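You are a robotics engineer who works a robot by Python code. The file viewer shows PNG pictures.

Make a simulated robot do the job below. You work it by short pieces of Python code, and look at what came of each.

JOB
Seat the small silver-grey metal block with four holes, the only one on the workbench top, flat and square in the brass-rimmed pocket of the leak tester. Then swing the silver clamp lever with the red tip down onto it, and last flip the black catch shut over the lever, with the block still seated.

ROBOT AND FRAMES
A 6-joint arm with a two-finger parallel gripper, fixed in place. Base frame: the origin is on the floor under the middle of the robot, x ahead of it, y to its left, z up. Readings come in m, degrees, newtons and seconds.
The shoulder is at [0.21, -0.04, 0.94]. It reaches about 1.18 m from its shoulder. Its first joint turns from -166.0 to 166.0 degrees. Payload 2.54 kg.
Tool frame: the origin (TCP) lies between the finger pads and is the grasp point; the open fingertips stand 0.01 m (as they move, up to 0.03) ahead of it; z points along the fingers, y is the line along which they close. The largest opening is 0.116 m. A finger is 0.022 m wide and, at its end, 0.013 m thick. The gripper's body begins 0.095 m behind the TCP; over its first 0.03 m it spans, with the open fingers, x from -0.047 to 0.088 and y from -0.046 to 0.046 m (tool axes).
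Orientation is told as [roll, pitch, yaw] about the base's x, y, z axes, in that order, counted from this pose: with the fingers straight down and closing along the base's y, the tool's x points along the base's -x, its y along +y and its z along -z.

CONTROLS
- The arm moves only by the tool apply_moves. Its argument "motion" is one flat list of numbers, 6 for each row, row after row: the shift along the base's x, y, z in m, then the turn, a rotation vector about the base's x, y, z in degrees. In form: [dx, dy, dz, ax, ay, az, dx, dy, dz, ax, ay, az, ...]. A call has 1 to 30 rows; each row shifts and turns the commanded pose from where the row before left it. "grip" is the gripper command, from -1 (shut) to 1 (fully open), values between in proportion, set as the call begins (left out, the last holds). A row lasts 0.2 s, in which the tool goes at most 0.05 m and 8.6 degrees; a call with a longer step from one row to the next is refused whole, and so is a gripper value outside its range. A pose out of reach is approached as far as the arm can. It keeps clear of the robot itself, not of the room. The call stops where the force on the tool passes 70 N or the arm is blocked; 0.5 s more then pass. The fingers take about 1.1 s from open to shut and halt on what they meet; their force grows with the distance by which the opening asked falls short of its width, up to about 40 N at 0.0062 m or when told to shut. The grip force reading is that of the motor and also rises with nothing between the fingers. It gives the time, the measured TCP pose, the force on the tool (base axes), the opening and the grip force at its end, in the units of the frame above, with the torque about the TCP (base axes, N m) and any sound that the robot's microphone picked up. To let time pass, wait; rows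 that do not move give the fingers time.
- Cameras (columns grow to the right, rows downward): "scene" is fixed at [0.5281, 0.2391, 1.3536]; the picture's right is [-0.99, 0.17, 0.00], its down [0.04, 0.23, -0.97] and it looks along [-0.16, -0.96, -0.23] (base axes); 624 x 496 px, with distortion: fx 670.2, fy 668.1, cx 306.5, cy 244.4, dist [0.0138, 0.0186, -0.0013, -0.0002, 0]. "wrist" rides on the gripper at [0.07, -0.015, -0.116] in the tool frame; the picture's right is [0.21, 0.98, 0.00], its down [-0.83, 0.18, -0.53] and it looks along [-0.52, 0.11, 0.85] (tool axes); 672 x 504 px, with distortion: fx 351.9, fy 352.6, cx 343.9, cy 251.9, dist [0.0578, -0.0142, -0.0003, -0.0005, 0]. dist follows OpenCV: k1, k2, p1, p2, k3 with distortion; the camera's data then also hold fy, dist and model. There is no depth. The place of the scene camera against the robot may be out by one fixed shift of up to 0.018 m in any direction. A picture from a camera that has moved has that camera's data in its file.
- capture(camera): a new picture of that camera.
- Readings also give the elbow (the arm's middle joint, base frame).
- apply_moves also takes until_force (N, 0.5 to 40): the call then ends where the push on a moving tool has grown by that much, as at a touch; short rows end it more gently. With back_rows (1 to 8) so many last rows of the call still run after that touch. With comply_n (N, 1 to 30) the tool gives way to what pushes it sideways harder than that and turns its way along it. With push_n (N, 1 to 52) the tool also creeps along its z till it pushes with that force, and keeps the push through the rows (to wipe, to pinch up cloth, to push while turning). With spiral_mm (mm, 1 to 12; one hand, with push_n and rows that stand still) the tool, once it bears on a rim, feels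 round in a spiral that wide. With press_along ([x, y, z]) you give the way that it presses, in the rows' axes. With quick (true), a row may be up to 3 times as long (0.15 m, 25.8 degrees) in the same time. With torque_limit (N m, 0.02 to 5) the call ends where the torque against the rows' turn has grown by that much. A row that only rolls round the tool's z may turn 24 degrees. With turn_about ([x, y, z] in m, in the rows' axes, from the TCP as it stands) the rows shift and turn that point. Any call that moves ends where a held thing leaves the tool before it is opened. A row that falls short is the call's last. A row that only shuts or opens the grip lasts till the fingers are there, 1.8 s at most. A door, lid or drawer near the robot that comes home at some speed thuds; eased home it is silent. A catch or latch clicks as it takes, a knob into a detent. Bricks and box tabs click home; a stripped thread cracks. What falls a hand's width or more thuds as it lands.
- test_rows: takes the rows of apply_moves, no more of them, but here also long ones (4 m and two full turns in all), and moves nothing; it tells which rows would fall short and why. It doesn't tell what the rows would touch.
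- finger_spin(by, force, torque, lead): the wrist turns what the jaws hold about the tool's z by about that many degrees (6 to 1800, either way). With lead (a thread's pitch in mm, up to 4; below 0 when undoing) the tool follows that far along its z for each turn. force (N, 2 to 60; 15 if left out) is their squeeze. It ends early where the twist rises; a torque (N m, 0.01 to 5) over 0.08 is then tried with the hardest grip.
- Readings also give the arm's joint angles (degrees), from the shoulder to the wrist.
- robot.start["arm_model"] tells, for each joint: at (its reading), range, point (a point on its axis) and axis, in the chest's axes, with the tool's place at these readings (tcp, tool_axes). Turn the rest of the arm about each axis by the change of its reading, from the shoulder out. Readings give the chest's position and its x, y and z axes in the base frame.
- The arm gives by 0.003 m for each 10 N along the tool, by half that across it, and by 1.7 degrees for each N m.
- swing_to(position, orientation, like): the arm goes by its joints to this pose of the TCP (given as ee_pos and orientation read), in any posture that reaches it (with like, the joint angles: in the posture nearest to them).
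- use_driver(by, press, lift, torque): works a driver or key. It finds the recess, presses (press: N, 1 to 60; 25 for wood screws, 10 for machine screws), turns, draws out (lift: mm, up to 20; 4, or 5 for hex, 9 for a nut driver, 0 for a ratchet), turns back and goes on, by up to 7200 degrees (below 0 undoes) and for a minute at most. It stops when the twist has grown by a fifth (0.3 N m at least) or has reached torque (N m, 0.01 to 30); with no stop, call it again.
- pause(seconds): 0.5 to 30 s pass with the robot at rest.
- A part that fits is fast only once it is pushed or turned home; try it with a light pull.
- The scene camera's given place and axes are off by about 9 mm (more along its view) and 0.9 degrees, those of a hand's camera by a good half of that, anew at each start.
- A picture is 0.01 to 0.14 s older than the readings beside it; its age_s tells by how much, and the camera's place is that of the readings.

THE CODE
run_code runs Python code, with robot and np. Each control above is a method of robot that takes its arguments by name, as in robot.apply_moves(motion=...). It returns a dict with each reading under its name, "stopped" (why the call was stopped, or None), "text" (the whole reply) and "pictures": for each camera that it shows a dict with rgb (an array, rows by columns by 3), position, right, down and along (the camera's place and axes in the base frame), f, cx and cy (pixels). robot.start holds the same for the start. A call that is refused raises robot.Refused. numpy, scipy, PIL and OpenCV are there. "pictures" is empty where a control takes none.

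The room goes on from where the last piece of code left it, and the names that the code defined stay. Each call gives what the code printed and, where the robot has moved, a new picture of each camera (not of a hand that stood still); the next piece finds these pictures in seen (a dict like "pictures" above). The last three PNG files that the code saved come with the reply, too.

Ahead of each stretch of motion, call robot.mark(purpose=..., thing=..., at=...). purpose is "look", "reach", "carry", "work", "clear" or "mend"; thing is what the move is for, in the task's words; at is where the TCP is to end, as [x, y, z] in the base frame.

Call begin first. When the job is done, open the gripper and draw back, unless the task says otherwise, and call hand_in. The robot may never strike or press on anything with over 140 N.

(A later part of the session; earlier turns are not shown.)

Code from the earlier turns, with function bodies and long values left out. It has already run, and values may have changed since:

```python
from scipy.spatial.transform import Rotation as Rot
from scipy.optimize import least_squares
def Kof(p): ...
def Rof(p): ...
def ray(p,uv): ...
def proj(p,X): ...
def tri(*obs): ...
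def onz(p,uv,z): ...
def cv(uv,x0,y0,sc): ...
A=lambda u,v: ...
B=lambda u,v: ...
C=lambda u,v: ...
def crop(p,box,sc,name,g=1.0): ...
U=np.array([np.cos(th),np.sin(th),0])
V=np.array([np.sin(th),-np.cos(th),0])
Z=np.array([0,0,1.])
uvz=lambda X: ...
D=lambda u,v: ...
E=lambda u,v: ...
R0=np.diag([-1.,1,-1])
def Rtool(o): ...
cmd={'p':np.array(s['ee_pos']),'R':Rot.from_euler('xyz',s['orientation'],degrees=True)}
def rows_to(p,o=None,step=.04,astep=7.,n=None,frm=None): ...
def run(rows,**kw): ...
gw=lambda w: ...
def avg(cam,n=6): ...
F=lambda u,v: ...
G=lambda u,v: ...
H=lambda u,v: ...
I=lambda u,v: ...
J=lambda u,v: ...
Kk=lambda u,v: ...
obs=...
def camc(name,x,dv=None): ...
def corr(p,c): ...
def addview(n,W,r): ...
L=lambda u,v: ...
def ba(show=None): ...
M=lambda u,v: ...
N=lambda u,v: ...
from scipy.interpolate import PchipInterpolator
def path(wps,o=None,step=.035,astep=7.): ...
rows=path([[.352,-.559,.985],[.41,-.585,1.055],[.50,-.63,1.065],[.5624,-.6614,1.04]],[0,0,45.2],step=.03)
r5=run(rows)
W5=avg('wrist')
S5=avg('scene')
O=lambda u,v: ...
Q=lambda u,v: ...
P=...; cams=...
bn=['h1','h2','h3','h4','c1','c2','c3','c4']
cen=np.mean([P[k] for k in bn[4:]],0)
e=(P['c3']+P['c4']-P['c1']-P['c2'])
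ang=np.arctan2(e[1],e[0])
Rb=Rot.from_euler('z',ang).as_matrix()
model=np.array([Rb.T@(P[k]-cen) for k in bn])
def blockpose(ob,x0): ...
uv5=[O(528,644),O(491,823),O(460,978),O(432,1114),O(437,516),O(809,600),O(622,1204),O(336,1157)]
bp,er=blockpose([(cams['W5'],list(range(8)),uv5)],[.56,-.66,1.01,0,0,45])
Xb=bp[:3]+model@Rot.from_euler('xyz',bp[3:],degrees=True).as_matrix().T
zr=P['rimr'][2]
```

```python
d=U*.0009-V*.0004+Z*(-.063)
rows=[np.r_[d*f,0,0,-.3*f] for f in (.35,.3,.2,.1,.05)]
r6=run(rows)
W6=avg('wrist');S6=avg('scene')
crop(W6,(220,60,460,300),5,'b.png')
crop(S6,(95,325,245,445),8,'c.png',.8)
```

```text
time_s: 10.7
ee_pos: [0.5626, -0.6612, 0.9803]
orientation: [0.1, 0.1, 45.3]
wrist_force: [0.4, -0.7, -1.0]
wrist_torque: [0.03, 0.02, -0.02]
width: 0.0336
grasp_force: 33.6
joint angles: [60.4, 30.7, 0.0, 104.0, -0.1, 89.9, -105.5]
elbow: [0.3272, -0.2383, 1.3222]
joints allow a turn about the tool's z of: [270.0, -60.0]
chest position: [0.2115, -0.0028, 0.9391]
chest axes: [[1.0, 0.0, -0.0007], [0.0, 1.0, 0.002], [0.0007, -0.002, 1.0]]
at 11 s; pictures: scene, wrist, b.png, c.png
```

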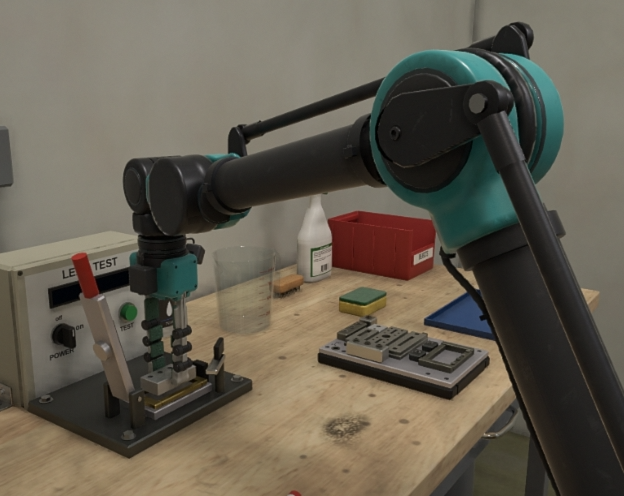

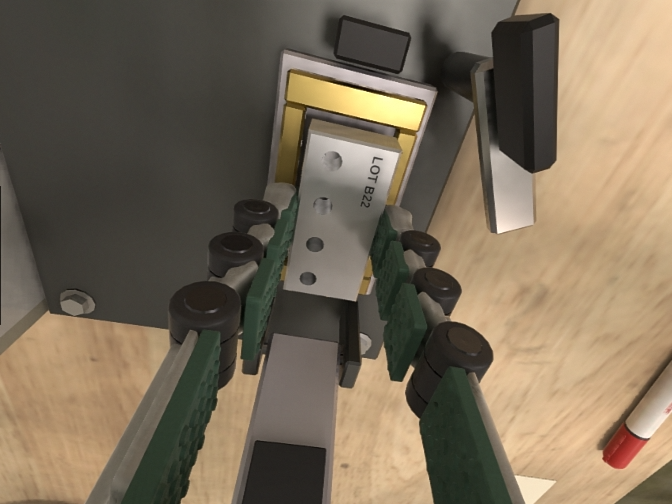

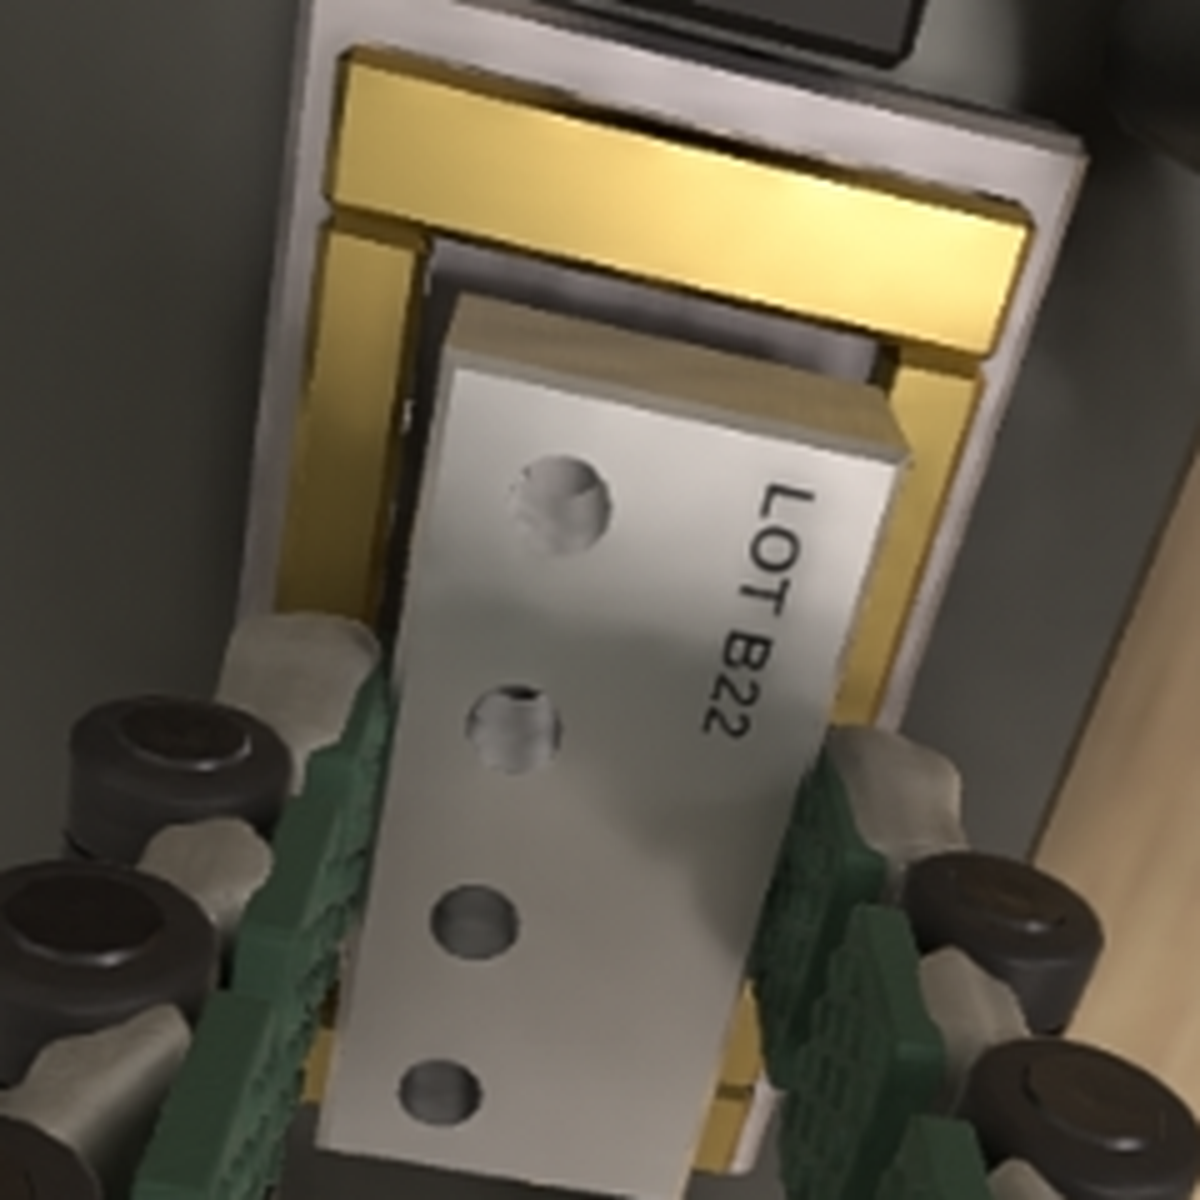

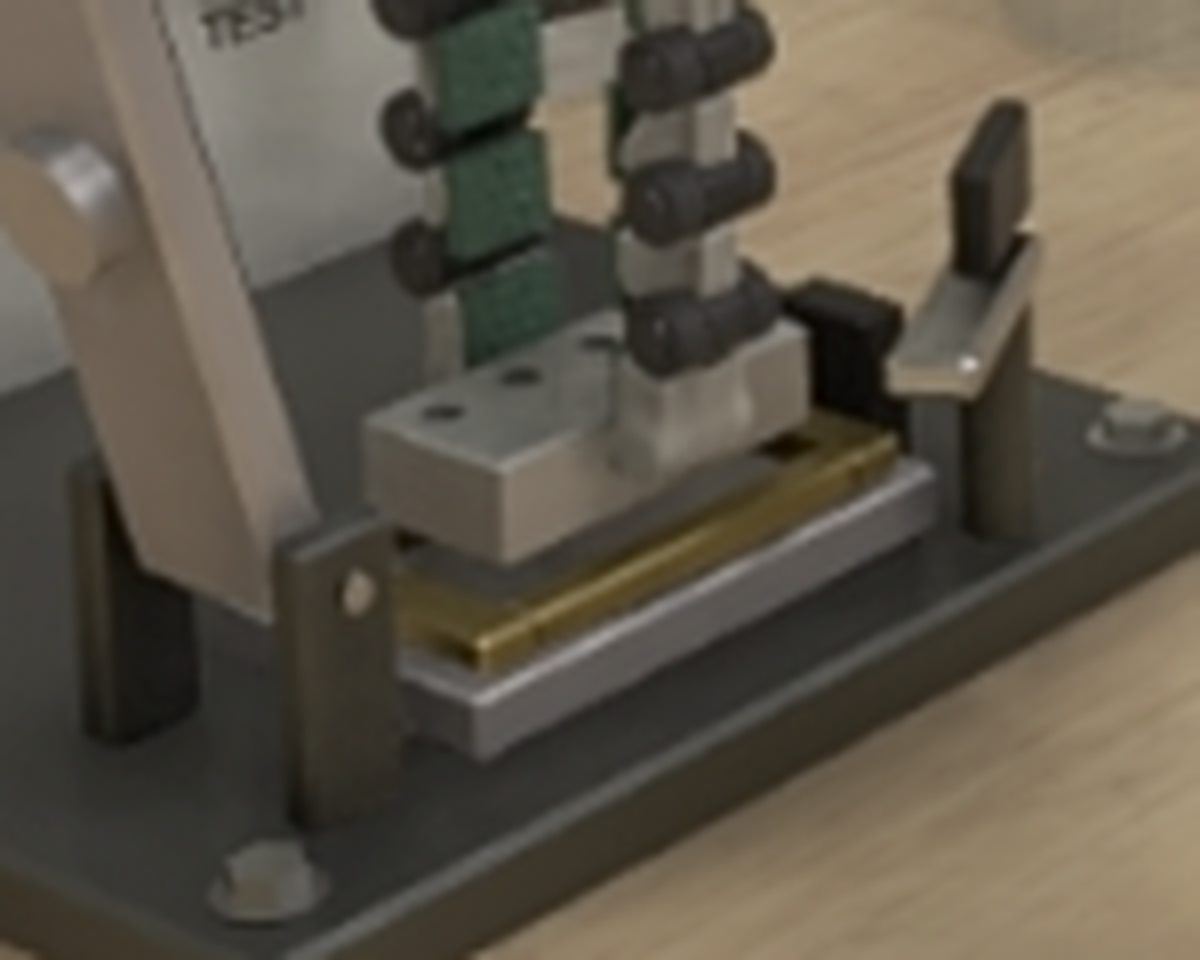

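```python
addview('W6',W6,r6)
obs['rimr']['W6']=J(1030,226);obs['rimf']['W6']=J(349,60);obs['rimn']['W6']=J(727,1172);obs['nestr']['W6']=J(1086,156)
obs['joint']['W6']=J(414,250);obs['scrC']['W6']=(72.5,304);obs['l2']['W6']=(556.5,480.5)
obs['bar1']['W6']=(533.5,224);obs['bar2']['W6']=(497.5,232.5)
xc,P,cams,tools,wcam=ba(['pin','tip','rimn','rimr','rimf','joint','floorf','fin_n','fin_f','bar1','bar2','nestn','nestr','nestb'])
uv6=[J(560,505),J(514,729),J(475,922),J(440,1092),J(444,346),J(911,450),J(677,1204),J(317,1146)]
bp,er=blockpose([(cams['W6'],list(range(8)),uv6)],[.56,-.66,.96,0,0,45]);print(bp,er,uvz(bp[:3]))
Rbb=Rot.from_euler('z',bp[5],degrees=True).as_matrix()
zr=P['rimr'][2]
for n,uv in [('rimr',(1030,226)),('rimf',(349,60)),('rimn',(727,1172)),('inL',(414,250)),('inL1',(363,612)),('inR',(898,364)),('outL',(331,229)),('outL1',(280,612)),('outR',(978,379)),('outR1',(866,725)),('endinL',(334,203)),('endinR',(988,356)),('jn',(735,1091))]: X=onz(cams['W6'],J(*uv),zr);print(n,Rbb.T@(X-bp[:3]))
crop(W6,(420,0,600,250),5,'a.png',.6)
crop(W6,(200,290,420,504),5,'b.png',.8)
```

```text
wrist [0.0038 0.0025 0.0026] [-0.0001 -0.0551  0.1249] scene [ 0.0043 -0.0097  0.0066] [ 0.0967  0.3005 -0.3595] fing [0.059, 0.116] [0.011  0.0301 0.0182 0.0581 0.    ] cost 89.42667946497063
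[('W1', 'k4', array([-0.035, -1.011])), ('W1', 'floorf', array([-0.5347, -1.0349])), ('S', 'fin_n', array([-0.0543, -1.1108])), ('S', 'bar1', array([-0.3793,  1.2437])), ('S', 'floorf', array([-0.9406,  0.6032]))]
W0 [ 0.2389 -0.3447  1.2618] [-0.0458  0.076  -0.0312]
W1 [ 0.3503 -0.5674  1.1128] [ 0.2509 -0.2974 45.6811]
W2 [ 0.3455 -0.5582  0.9871] [-0.0765  0.0874 45.2237]
W3 [ 0.3455 -0.5582  0.9366] [-0.0038  0.2083 45.2371]
W5 [ 0.5623 -0.662   1.0427] [ 0.0522 -0.0089 45.2633]
W6 [ 0.5618 -0.6605  0.9796] [ 0.1512  0.1341 45.2773]
pin [ 0.5957 -0.5844  0.9658] [-0.0066  0.8344  0.9658]
tip [ 0.6543 -0.5696  1.1617] [0.0448 0.8664 1.1617]
rimn [ 0.5777 -0.6076  0.9446] [-0.0357  0.8376  0.9446]
rimr [ 0.5086 -0.6768  0.9441] [-0.1335  0.836   0.9441]
rimf [ 0.547  -0.7151  0.9446] [-0.1344  0.8902  0.9446]
joint [ 0.5508 -0.7021  0.944 ] [-0.1225  0.8839  0.944 ]
floorf [ 0.5499 -0.7003  0.9392] [-0.1218  0.882   0.9392]
fin_n [ 0.494  -0.6613  1.0032] [-0.1326  0.8148  1.0032]
fin_f [ 0.4859 -0.6923  1.0021] [-0.1605  0.8304  1.0021]
bar1 [ 0.4961 -0.6269  0.978 ] [-0.1063  0.7924  0.978 ]
bar2 [ 0.5087 -0.6321  0.9802] [-0.1013  0.8051  0.9802]
nestn [ 0.5788 -0.6008  0.9368] [-0.0302  0.8337  0.9368]
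nestr [ 0.502  -0.6773  0.9372] [-0.1385  0.8316  0.9372]
nestb [ 0.5788 -0.6005  0.9261] [-0.0299  0.8334  0.9261]
[ 0.5616 -0.661   0.9509 -0.7711 -0.0806 45.0885] 0.6716811348912302 [-0.0853  0.8632  0.9509]
rimr [-0.0487  0.0263 -0.0068]
rimf [-0.0486 -0.0279 -0.0068]
rimn [ 0.0495  0.0265 -0.0068]
inL [-0.0365 -0.0212 -0.0068]
inL1 [-0.0057 -0.0211 -0.0068]
inR [-0.0364  0.0193 -0.0068]
outL [-0.0366 -0.0278 -0.0068]
outL1 [-0.0041 -0.0283 -0.0068]
outR [-0.0367  0.0261 -0.0068]
outR1 [-0.0047  0.0261 -0.0068]
endinL [-0.0385 -0.0278 -0.0068]
endinR [-0.0386  0.0263 -0.0068]
jn [ 0.0387  0.0247 -0.0068]
at 11 s; pictures: a.png, b.png
```

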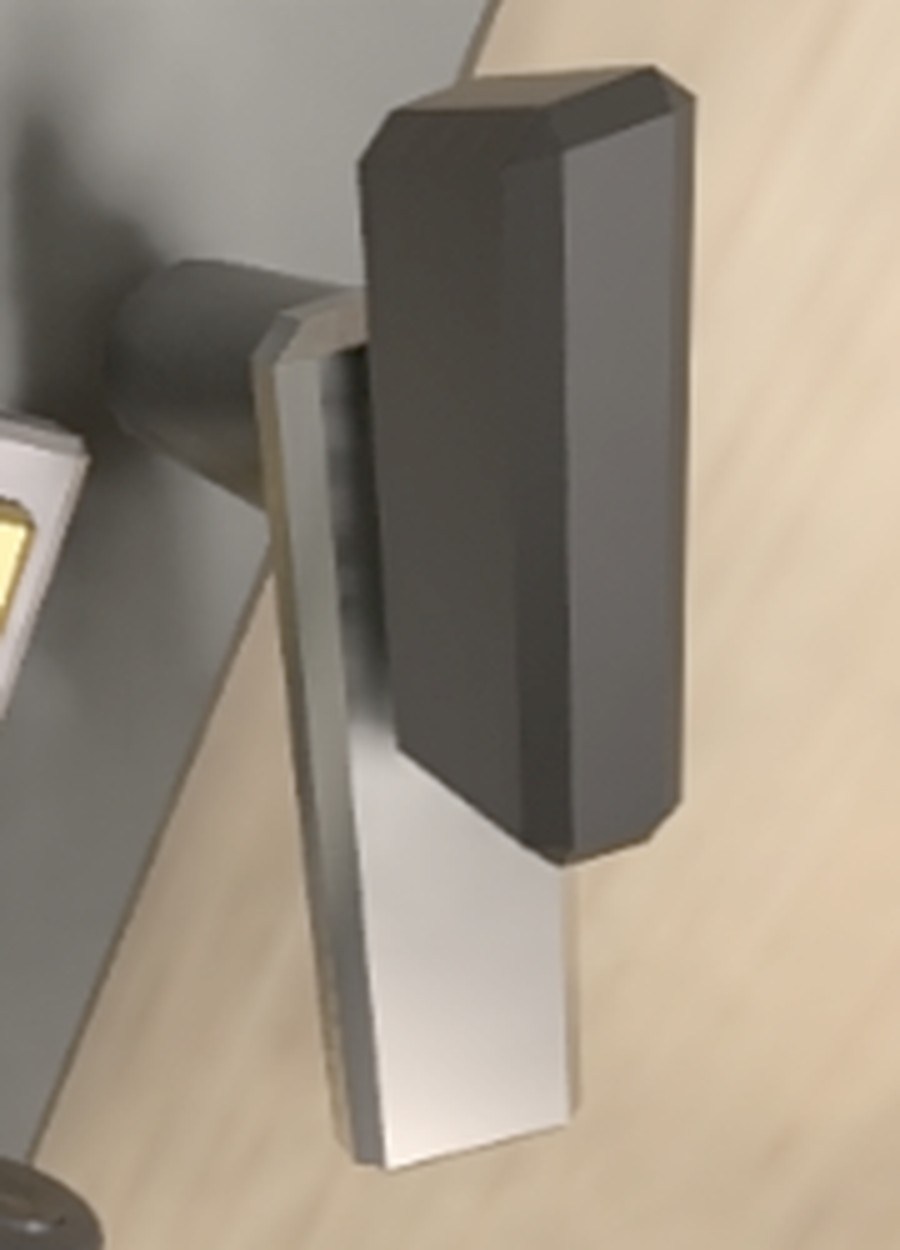

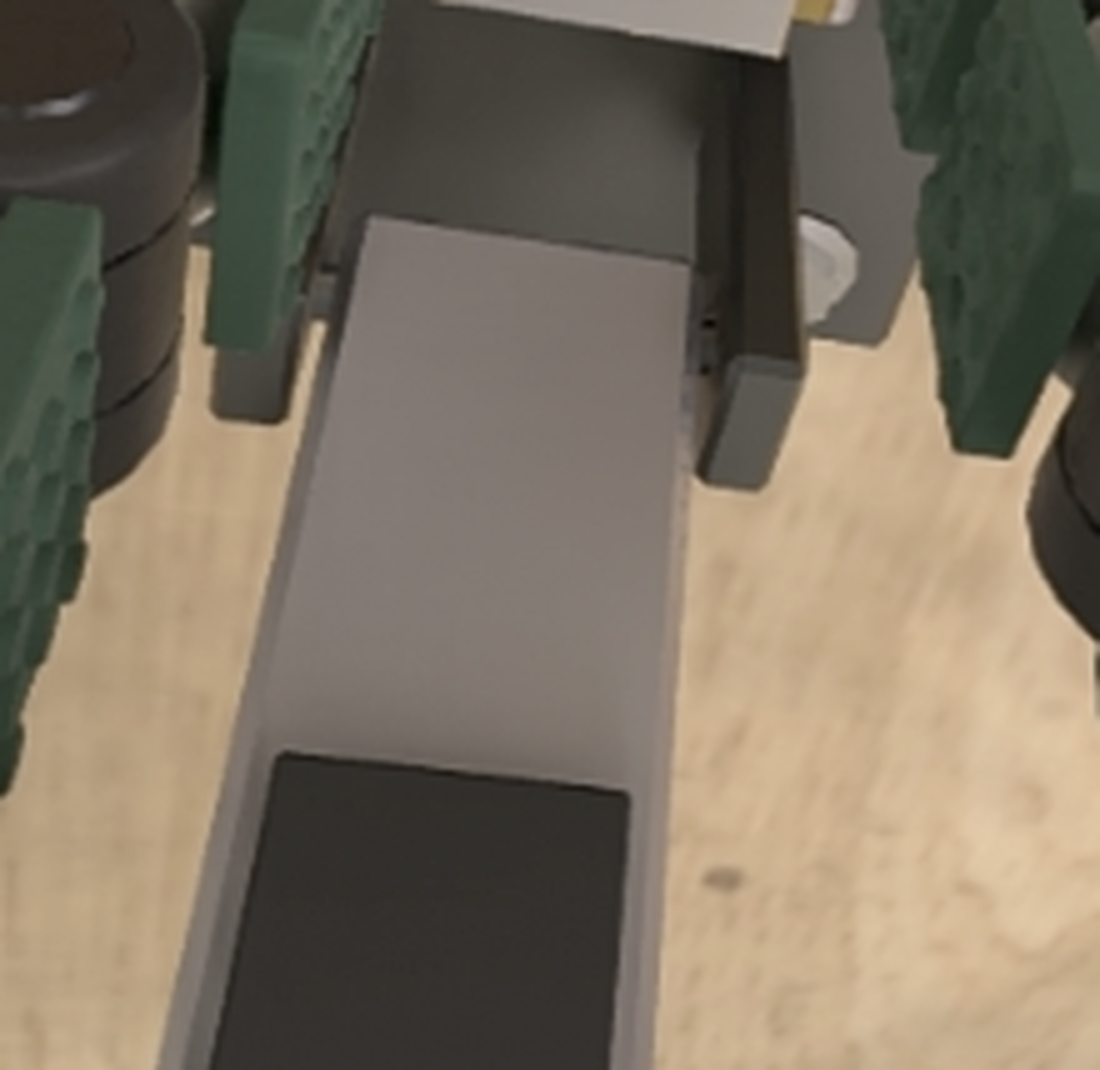

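```python
rows=[np.r_[U*.0004+V*.0009-Z*.003,0,0,0]]+[np.r_[-Z*.002,0,0,0]]*3+[np.r_[-Z*.001,0,0,0]]*8
r7=run(rows,until_force=5)
W7=avg('wrist');S7=avg('scene')
crop(W7,(220,80,460,320),5,'b.png')
crop(S7,(95,325,245,445),8,'c.png',.8)
```

```text
time_s: 13.1
ee_pos: [0.5614, -0.6604, 0.9674]
orientation: [0.1, 0.1, 45.3]
wrist_force: [0.6, -0.1, -0.5]
wrist_torque: [-0.01, 0.04, 0.0]
width: 0.0336
grasp_force: 33.2
joint angles: [60.4, 31.2, 0.0, 105.6, -0.1, 89.9, -105.5]
elbow: [0.3244, -0.2431, 1.3209]
joints allow a turn about the tool's z of: [270.0, -60.0]
chest position: [0.2115, -0.0028, 0.9391]
chest axes: [[1.0, 0.0, -0.0007], [0.0, 1.0, 0.002], [0.0007, -0.002, 1.0]]
stopped in row 9: the force on the tool changed by as much as was asked; the commanded pose now lies on the row's line, as far along as the tool got
at 13 s; pictures: scene, wrist, b.png, c.png
```

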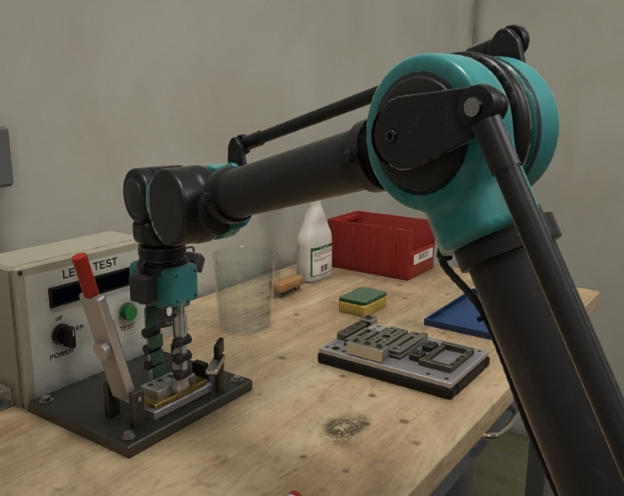

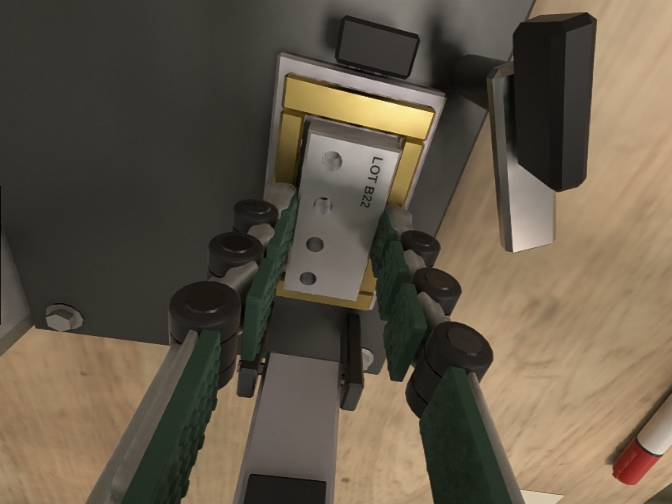

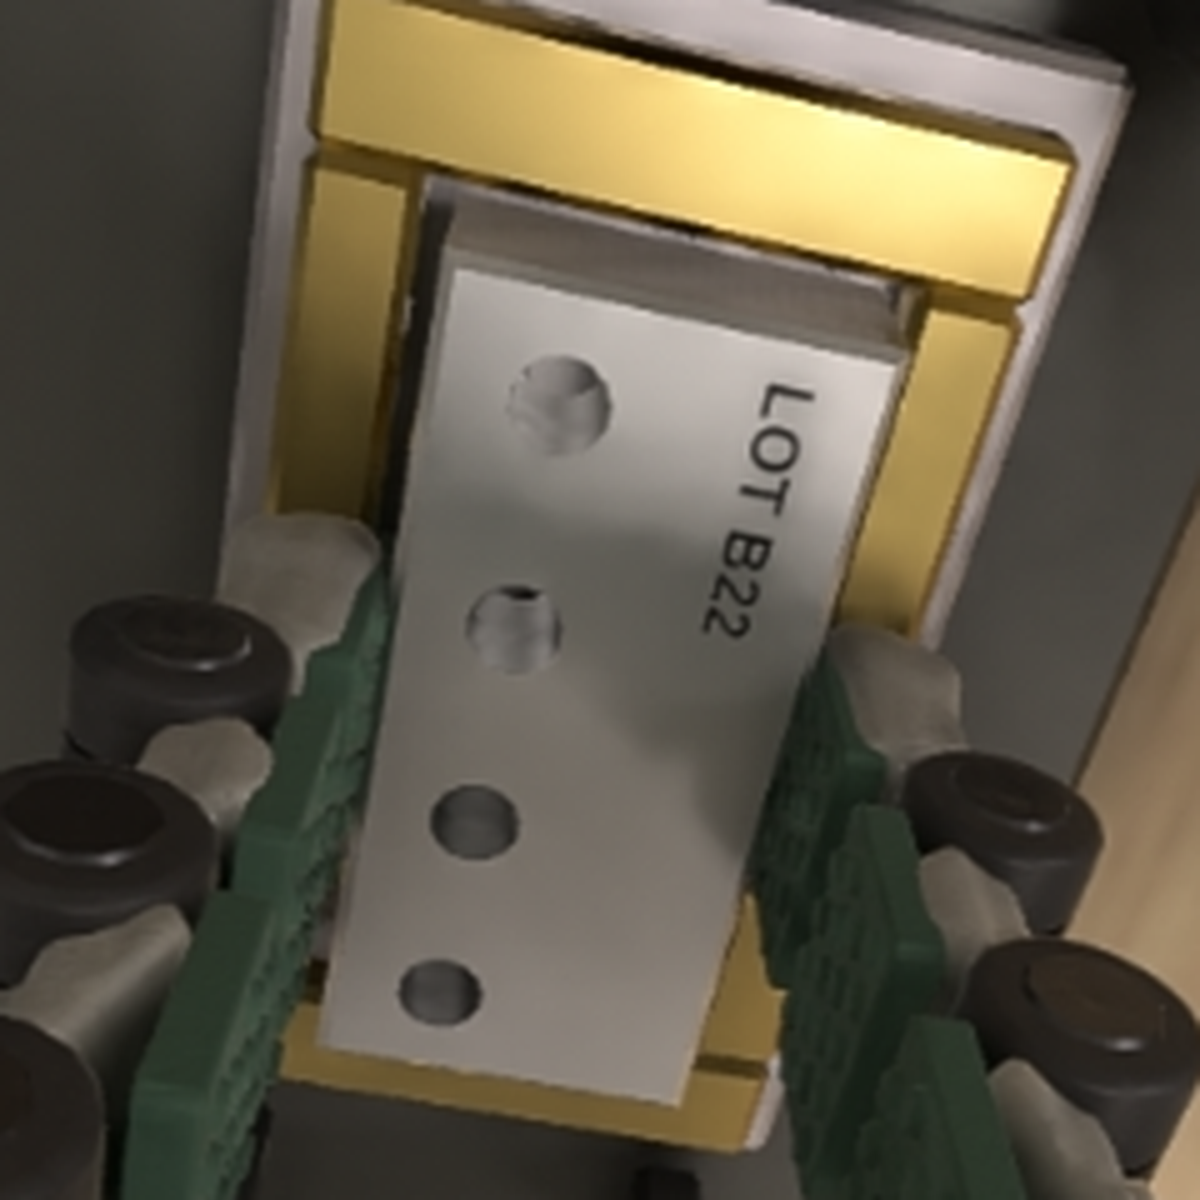

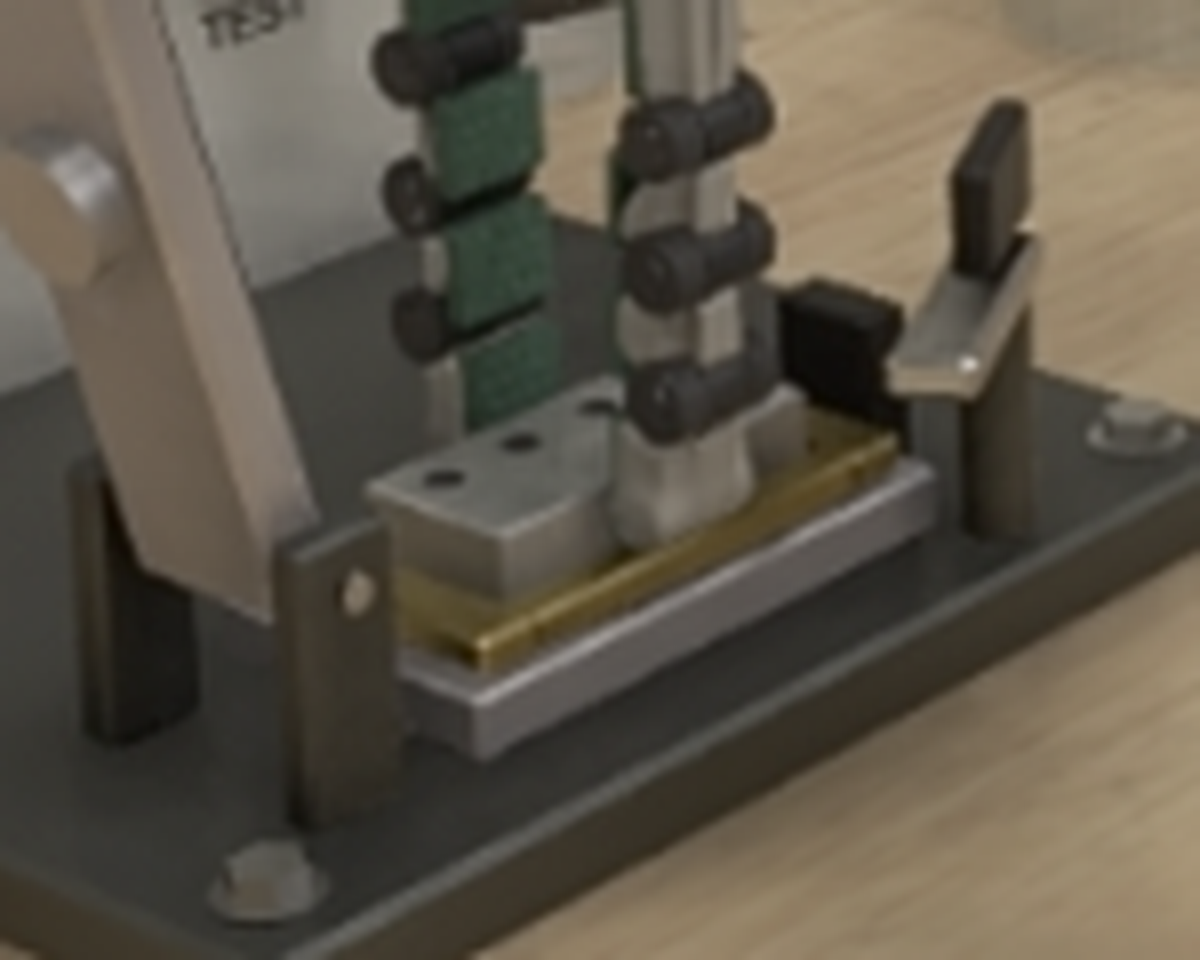

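```python
robot.mark(purpose='clear',thing='silver-grey metal block',at=[.562,-.661,.967])
r8=run([np.zeros(6)],grip=gw(.047))
W8=avg('wrist');S8=avg('scene')
crop(W8,(220,60,460,320),4,'b.png')
crop(S8,(55,240,135,330),10,'c.png',.8)
th=np.radians(45.1);U=np.array([np.cos(th),np.sin(th),0]);V=np.array([np.sin(th),-np.cos(th),0])
Og=(P['rimn']+P['rimf'])/2;Og[2]=0
uvz=lambda X:np.array([(X-Og)@U,(X-Og)@V,X[2]]);xyz=lambda u,v,z:Og+u*U+v*V+z*Z
for k in ['pin','tip','fin_n','fin_f','bar1','bar2','scrA','scrB','scrC']: print(k,uvz(P[k]))
X,e=tri((cams['S'],A(366,302)),(cams['W0'],C(252,1027)));print('red base',uvz(X),e)
for n,uv in [('beaker',(245,325)),('bottle',(158,330)),('spray',(315,277)),('fixture corner',(319,360)),('box corner',(155,349))]: print(n,uvz(onz(cams['S'],uv,.908)))
```

```text
time_s: 14.0
ee_pos: [0.5617, -0.6615, 0.968]
orientation: [0.1, 0.1, 45.3]
wrist_force: [0.0, -0.1, 0.4]
mean force: [0.19, -0.09, -0.25]
wrist_torque: [0.03, 0.01, -0.02]
width: 0.0467
grasp_force: 0.1
joint angles: [60.4, 31.3, 0.0, 105.5, -0.1, 90.0, -105.6]
elbow: [0.3252, -0.239, 1.3199]
joints allow a turn about the tool's z of: [270.0, -60.0]
chest position: [0.2115, -0.0027, 0.9392]
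chest axes: [[1.0, 0.0, -0.0007], [0.0, 1.0, 0.002], [0.0007, -0.002, 1.0]]
pin [ 0.078  -0.0307  0.9658]
tip [0.1299 0.0004 1.1617]
fin_n [-0.0482 -0.0484  1.0032]
fin_f [-0.0759 -0.0323  1.0021]
bar1 [-0.0224 -0.0712  0.978 ]
bar2 [-0.0171 -0.0586  0.9802]
scrA [ 0.1033 -0.0368  0.9312]
scrB [-0.104  -0.0371  0.9316]
scrC [0.1029 0.1356 0.9303]
red base [0.1156 0.0018 1.109 ] [0.0001, 0.0001]
beaker [-0.3278  0.1361  0.908 ]
bottle [-0.2109  0.2505  0.908 ]
spray [-0.6811  0.2141  0.908 ]
fixture corner [-0.272  -0.0736  0.908 ]
box corner [-0.1435  0.1852  0.908 ]
at 14 s; pictures: scene, wrist, b.png, c.png
```

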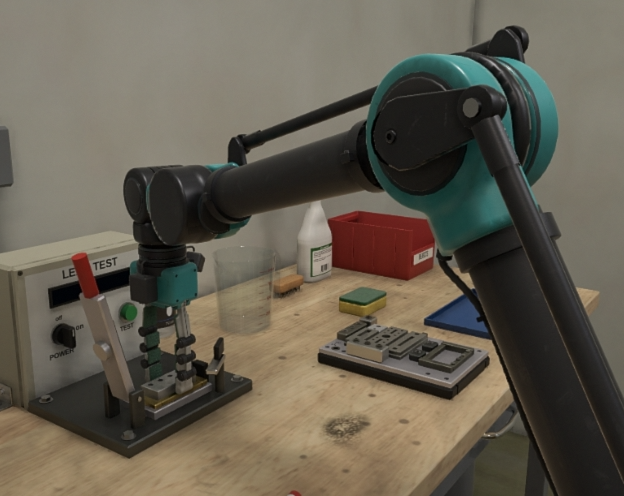

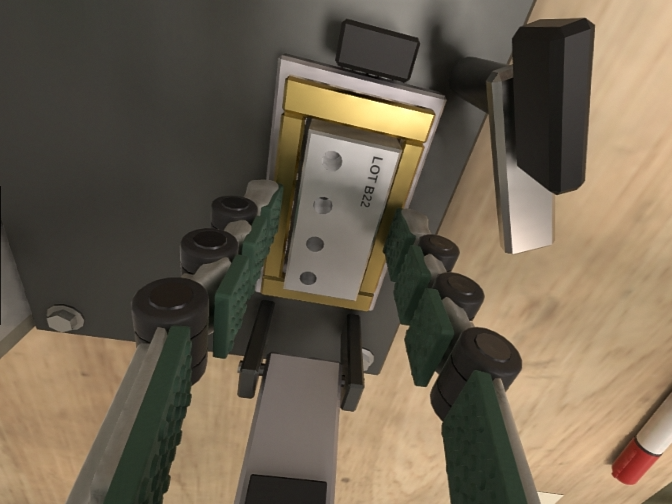

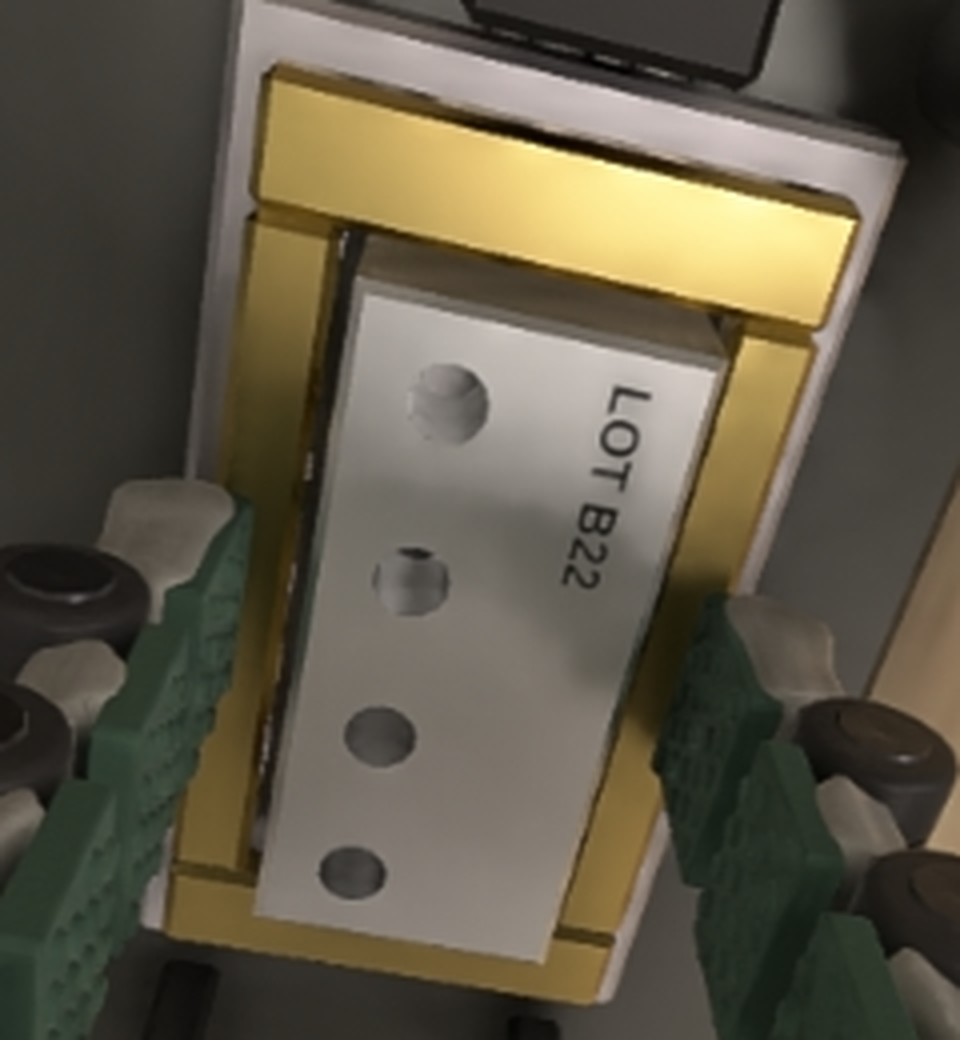

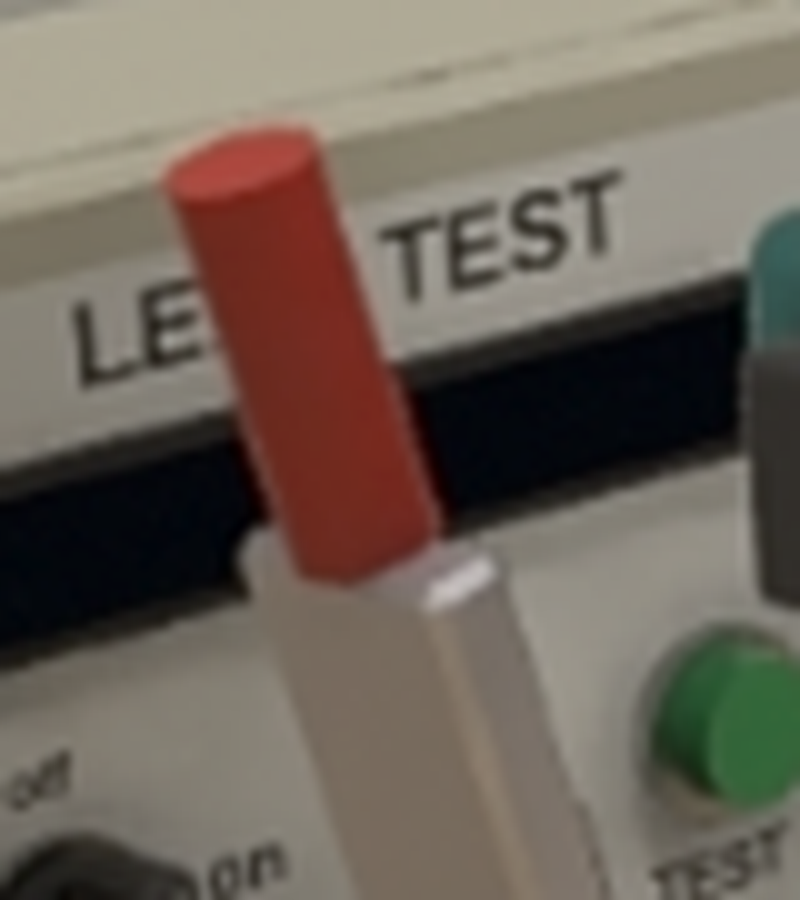

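```python
Hn=xyz(.078,0,.9658)
dirn=lambda a:-np.cos(np.radians(a))*U+np.sin(np.radians(a))*Z
Rphi=lambda ph,yaw=45.1:Rot.from_rotvec(-V*(ph-90),degrees=True)*Rot.from_euler('z',yaw,degrees=True)
a0=104.8;rel=45.;rg=.182
def lev(a): return Hn+rg*dirn(a)+.008*dirn(a+rel),Rphi(a+rel)
def poses2rows(ps,frm=None):
    p,R=(cmd['p'],cmd['R']) if frm is None else frm;rows=[]
    for q,S in ps:
        rows.append(np.r_[q-p,(S*R.inv()).as_rotvec(degrees=True)]);p,R=q,S
    return rows
cmd['p']=(np.array(r7['ee_pos'])+r8['ee_pos'])/2
g=uvz(lev(a0)[0]);c0=uvz(cmd['p']);print(c0,g)
kn=np.array([[*c0,90],[0,0,.995,90],[.006,0,1.06,99],[.035,0,1.135,118],[.09,0,1.156,138],[*g,a0+rel]])
tk=[0,1.5,4,7,10,13];q=PchipInterpolator(tk,kn)(np.arange(1,14))
ps=[(xyz(*k[:3]),Rphi(k[3])) for k in q]
rowsA=poses2rows(ps)
Lp=np.array([Hn+r*dirn(a0) for r in np.linspace(0,.203,60)])
for (p,R),row,k in zip(ps,rowsA,q):
    T=(Lp-p)@(R.as_matrix()@R0)
    db=np.linalg.norm(np.maximum(0,np.maximum([-.06,-.05,-.35]-T,T-[.1,.05,-.095])),axis=1).min()
    Tb=T[:44][:,[0,2]];df=np.linalg.norm(np.maximum(0,np.maximum([-.017,-.095]-Tb,Tb-[.017,.02])),axis=1).min()
    print(k,round(np.linalg.norm(row[:3]),3),round(np.linalg.norm(row[3:]),1),'body',round(db,3),'finger-bar',round(df,3))
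arc=[lev(a) for a in np.linspace(a0,0,15)[1:]]
t=robot.test_rows(motion=[float(x) for x in np.ravel(rowsA+poses2rows(arc,ps[-1]))]);print(t['text'])
```

```text
[-0.0003 -0.0008  0.9677] [0.1314 0.     1.1458]
[-0.0002 -0.0001  0.9849 90.    ] 0.017 0.2 body 0.047 finger-bar 0.061
[ 0.0004  0.      1.0065 90.5718] 0.022 0.6 body 0.051 finger-bar 0.064
[ 0.0026  0.      1.033  94.193 ] 0.027 3.6 body 0.049 finger-bar 0.07
[ 0.006  0.     1.06  99.   ] 0.027 4.8 body 0.044 finger-bar 0.075
[  0.0124   0.       1.0883 104.5058] 0.029 5.5 body 0.035 finger-bar 0.078
[  0.0227   0.       1.1164 111.1988] 0.03 6.7 body 0.027 finger-bar 0.073
[  0.035   0.      1.135 118.   ] 0.022 6.8 body 0.029 finger-bar 0.067
[  0.0514   0.       1.1453 124.9727] 0.019 7.0 body 0.036 finger-bar 0.057
[  0.0716   0.       1.153  132.0594] 0.022 7.1 body 0.049 finger-bar 0.045
[  0.09    0.      1.156 138.   ] 0.019 5.9 body 0.061 finger-bar 0.035
[  0.1052   0.       1.1553 142.6878] 0.015 4.7 body 0.071 finger-bar 0.026
[  0.119    0.       1.1523 146.6995] 0.014 4.0 body 0.081 finger-bar 0.019
[  0.1314   0.       1.1458 149.8   ] 0.014 3.1 body 0.088 finger-bar 0.014
every row is in reach
at 14 s; pictures: scene, wrist
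```

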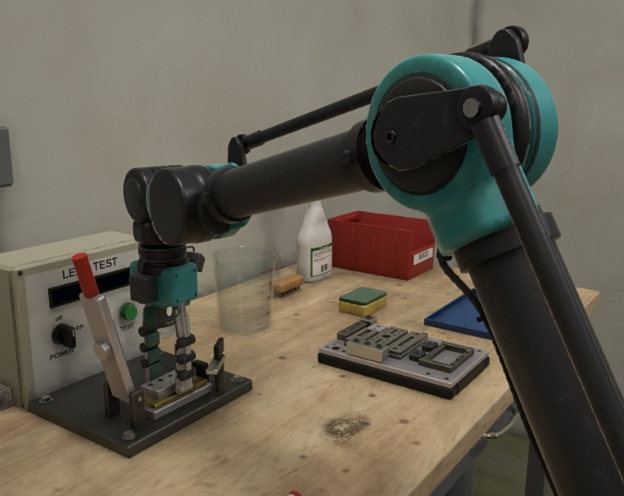

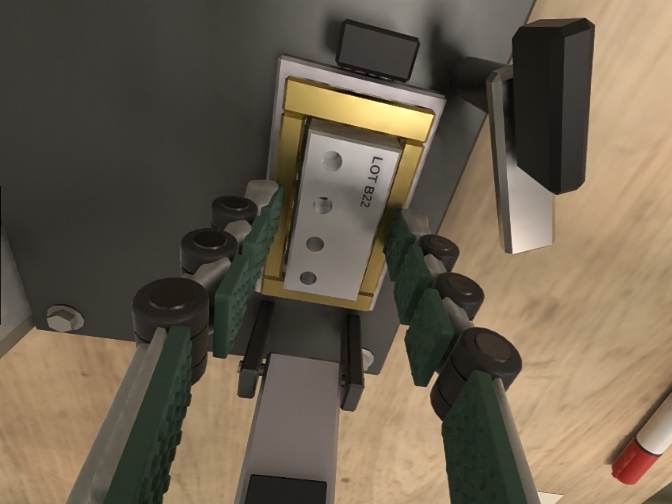

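```python
kn=np.array([[*c0,90],[0,0,1.0,90],[.002,0,1.08,98],[.033,0,1.15,118],[.09,0,1.162,138],[*g,a0+rel]])
q=PchipInterpolator(tk,kn)(np.arange(1,14))
ps=[(xyz(*k[:3]),Rphi(k[3])) for k in q]
rowsA=poses2rows(ps)
dbs=[]
for p,R in ps:
    T=(Lp-p)@(R.as_matrix()@R0);dbs.append(np.linalg.norm(np.maximum(0,np.maximum([-.06,-.05,-.35]-T,T-[.1,.05,-.095])),axis=1).min())
print(min(dbs));assert min(dbs)>.03
robot.mark(purpose='reach',thing='red tip of the silver clamp lever',at=ps[-1][0].tolist())
r9=run(rowsA)
print(uvz(np.array(r9['ee_pos'])),cmd['R'].as_euler('xyz',degrees=True))
W9=avg('wrist');S9=avg('scene')
crop(W9,(200,100,480,360),4,'b.png')
crop(S9,(0,200,160,330),7,'c.png',.8)
```

```text
0.043652537107277935
time_s: 17.1
ee_pos: [0.6565, -0.5687, 1.1442]
orientation: [-0.5, 59.5, 44.5]
wrist_force: [0.0, -0.3, 0.4]
wrist_torque: [-0.03, 0.01, -0.02]
width: 0.0467
grasp_force: 0.1
joint angles: [32.4, 28.6, 0.0, 98.7, -59.0, 100.8, -83.2]
elbow: [0.3918, -0.151, 1.3314]
joints allow a turn about the tool's z of: [250.0, -80.0]
chest position: [0.2116, -0.0022, 0.9391]
chest axes: [[1.0, -0.0001, -0.0009], [0.0001, 1.0, 0.0013], [0.0009, -0.0013, 1.0]]
[0.1321 0.0013 1.1442] [-0.  59.8 45.1]
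at 17 s; pictures: scene, wrist, b.png, c.png
```

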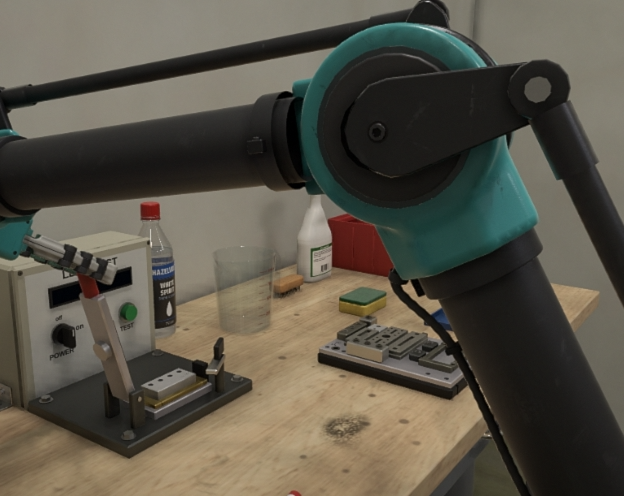

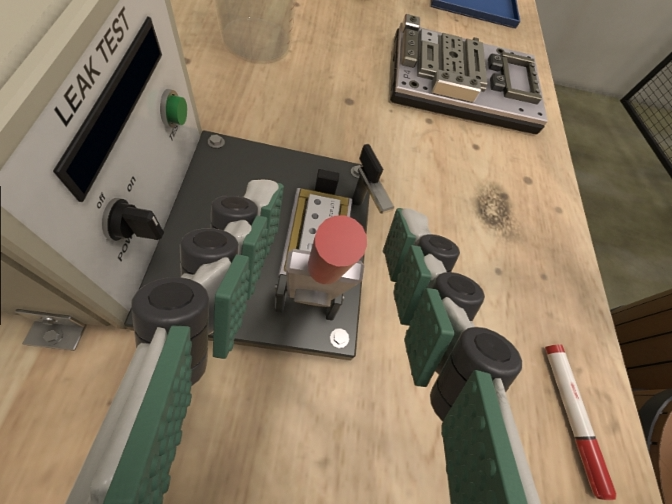

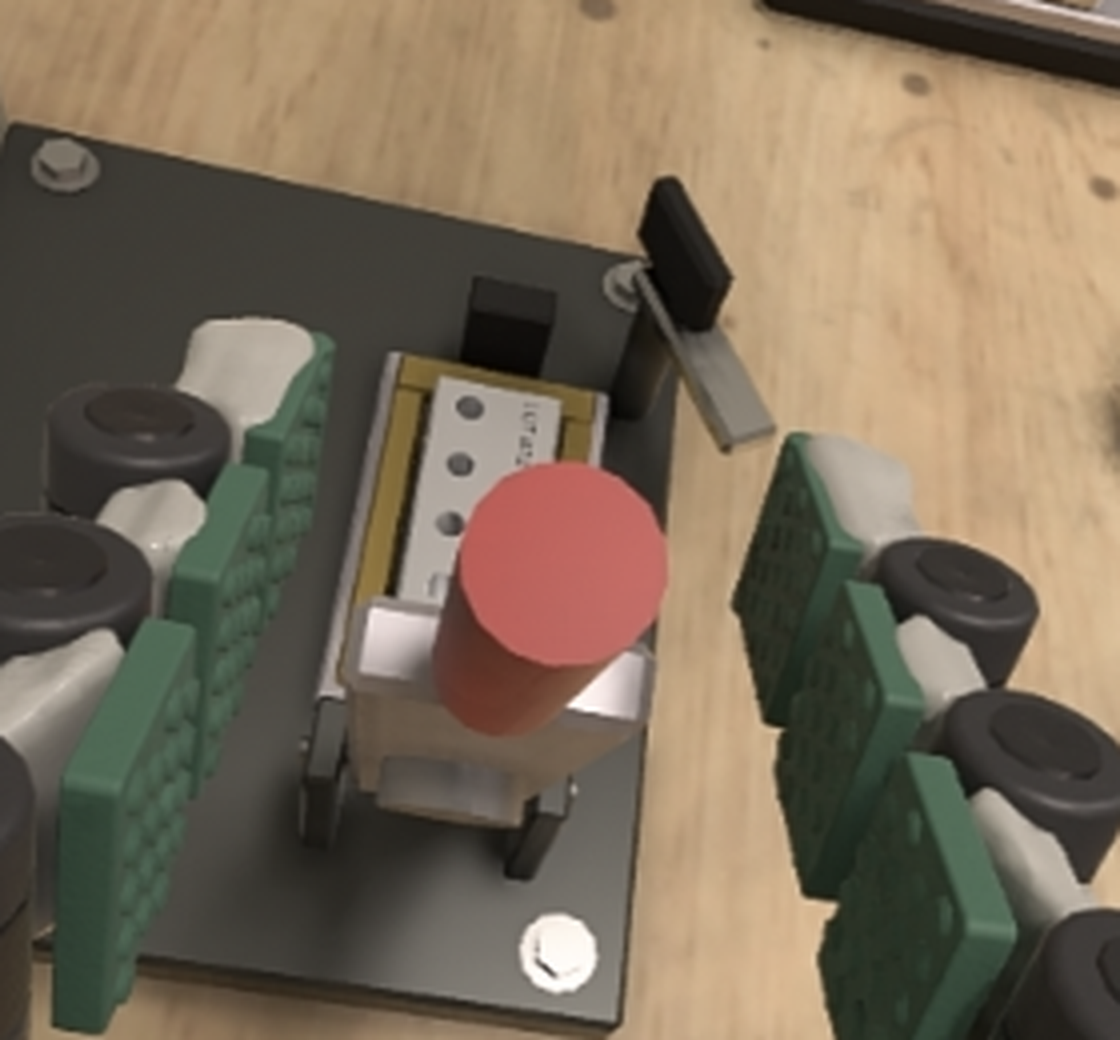

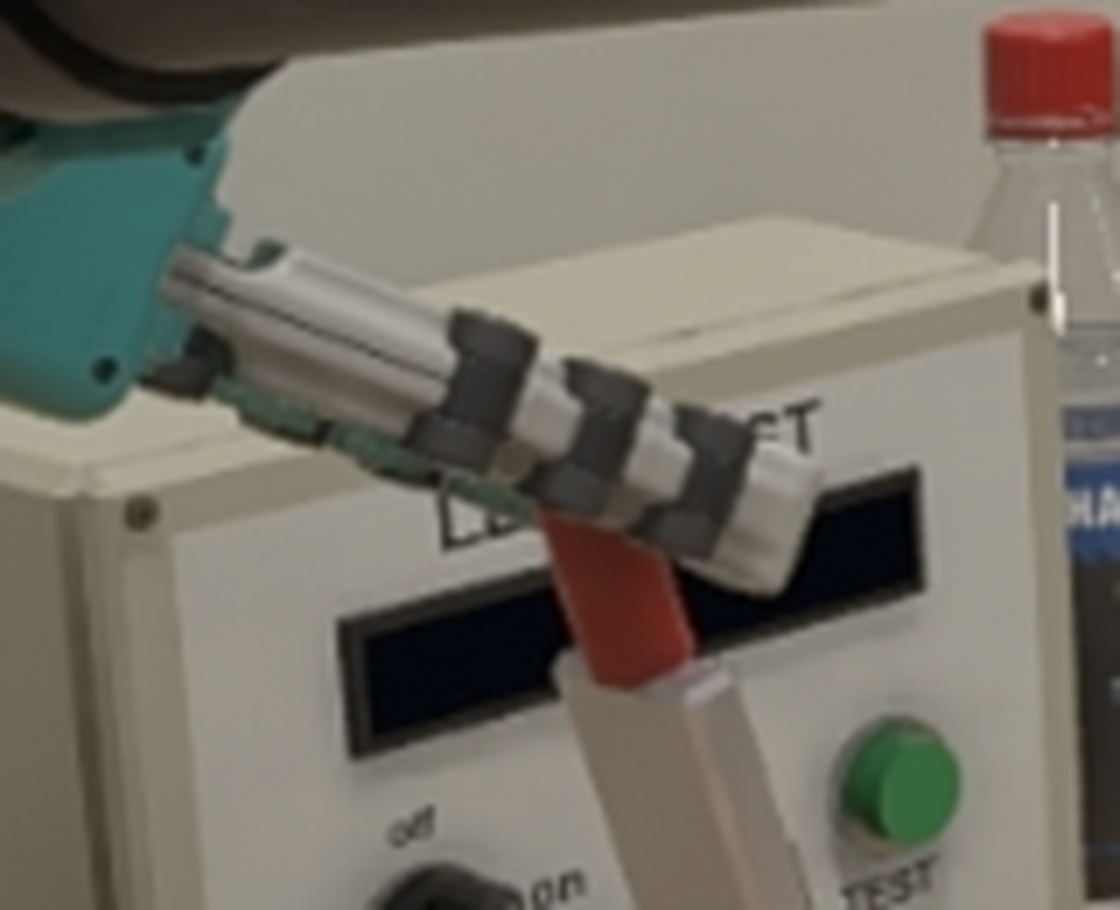

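```python
addview('W9',W9,r9)
T9=lambda u,v:cv((u,v),200,100,4)
obs['tip']['W9']=T9(563,563);obs['tip']['S']=cv((243,165),55,240,10)
obs['scrA']['W9']=T9(561,954);obs['rimf']['W9']=T9(404,357);obs['rimr']['W9']=T9(593,395);obs['pin']['W9']=T9(574,790)
obs['bar1']['W9']=T9(772,426);obs['bar2']['W9']=T9(729,443)
obs['scrD']={'W9':T9(61,154),'S':D(500,205)}
xc,P,cams,tools,wcam=ba(['pin','tip','rimn','rimr','rimf','fin_n','fin_f','bar1','bar2','scrA','scrB','scrC','scrD'])
t,R=tools['W9'];print('tip in tool',R.T@(P['tip']-t),uvz(t))
crop(S9,(95,325,245,445),8,'c.png',.8)
```

```text
wrist [ 0.0035 -0.0023  0.0098] [ 0.0045 -0.0015  0.1093] scene [ 0.0032 -0.0005  0.0079] [ 0.1495  0.3646 -0.3796] fing [0.059, 0.116] [0.011  0.0301 0.027  0.0582 0.0089] cost 127.19811441085035
[('W1', 'k4', array([-0.0431, -1.0073])), ('W1', 'bar1', array([-1.4198, -0.1214])), ('W1', 'floorf', array([-0.5389, -1.04  ])), ('W9', 'scrA', array([-0.2945, -1.0889])), ('W9', 'bar1', array([0.9903, 1.6155])), ('W9', 'bar2', array([ 0.254, -1.113])), ('S', 'scrA', array([-0.3653,  1.0134])), ('S', 'fin_n', array([-0.1053, -1.1155])), ('S', 'floorf', array([-0.9905,  0.6049]))]
W0 [ 0.2389 -0.3448  1.2619] [-0.0923  0.077  -0.0307]
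W1 [ 0.3504 -0.5676  1.1129] [ 0.2492 -0.3053 45.687 ]
W2 [ 0.3455 -0.5583  0.9871] [-0.0835  0.076  45.2532]
W3 [ 0.3455 -0.5583  0.9365] [-0.0145  0.1985 45.249 ]
W5 [ 0.5625 -0.662   1.0424] [ 0.044  -0.0406 45.2562]
W6 [ 0.562  -0.6605  0.9793] [ 0.1402  0.1072 45.2714]
W9 [ 0.6561 -0.5684  1.1443] [-0.4274 59.5781 44.4872]
pin [ 0.5952 -0.5846  0.9574] [ 0.0775 -0.0309  0.9574]
tip [ 0.6545 -0.5692  1.153 ] [0.1303 0.0002 1.153 ]
rimn [ 0.5778 -0.6076  0.9358] [ 0.0489 -0.027   0.9358]
rimr [ 0.5087 -0.6768  0.9352] [-0.0489 -0.0271  0.9352]
rimf [ 0.547  -0.7151  0.9356] [-0.0489  0.0271  0.9356]
fin_n [ 0.4941 -0.6615  0.9944] [-0.0483 -0.0482  0.9944]
fin_f [ 0.486  -0.6924  0.9934] [-0.0759 -0.0321  0.9934]
bar1 [ 0.4962 -0.6274  0.9697] [-0.0226 -0.0708  0.9697]
bar2 [ 0.5089 -0.6321  0.9711] [-0.017  -0.0585  0.9711]
scrA [ 0.6098 -0.5618  0.922 ] [ 0.104  -0.0367  0.922 ]
scrB [ 0.4627 -0.709   0.9229] [-0.1041 -0.037   0.9229]
scrC [ 0.731  -0.6841  0.9214] [0.1029 0.1355 0.9214]
scrD [ 0.5843 -0.8304  0.9232] [-0.1043  0.1349  0.9232]
tip in tool [ 0.0083  0.0005 -0.0029] [0.132  0.0008 1.1443]
at 17 s; pictures: c.png
```

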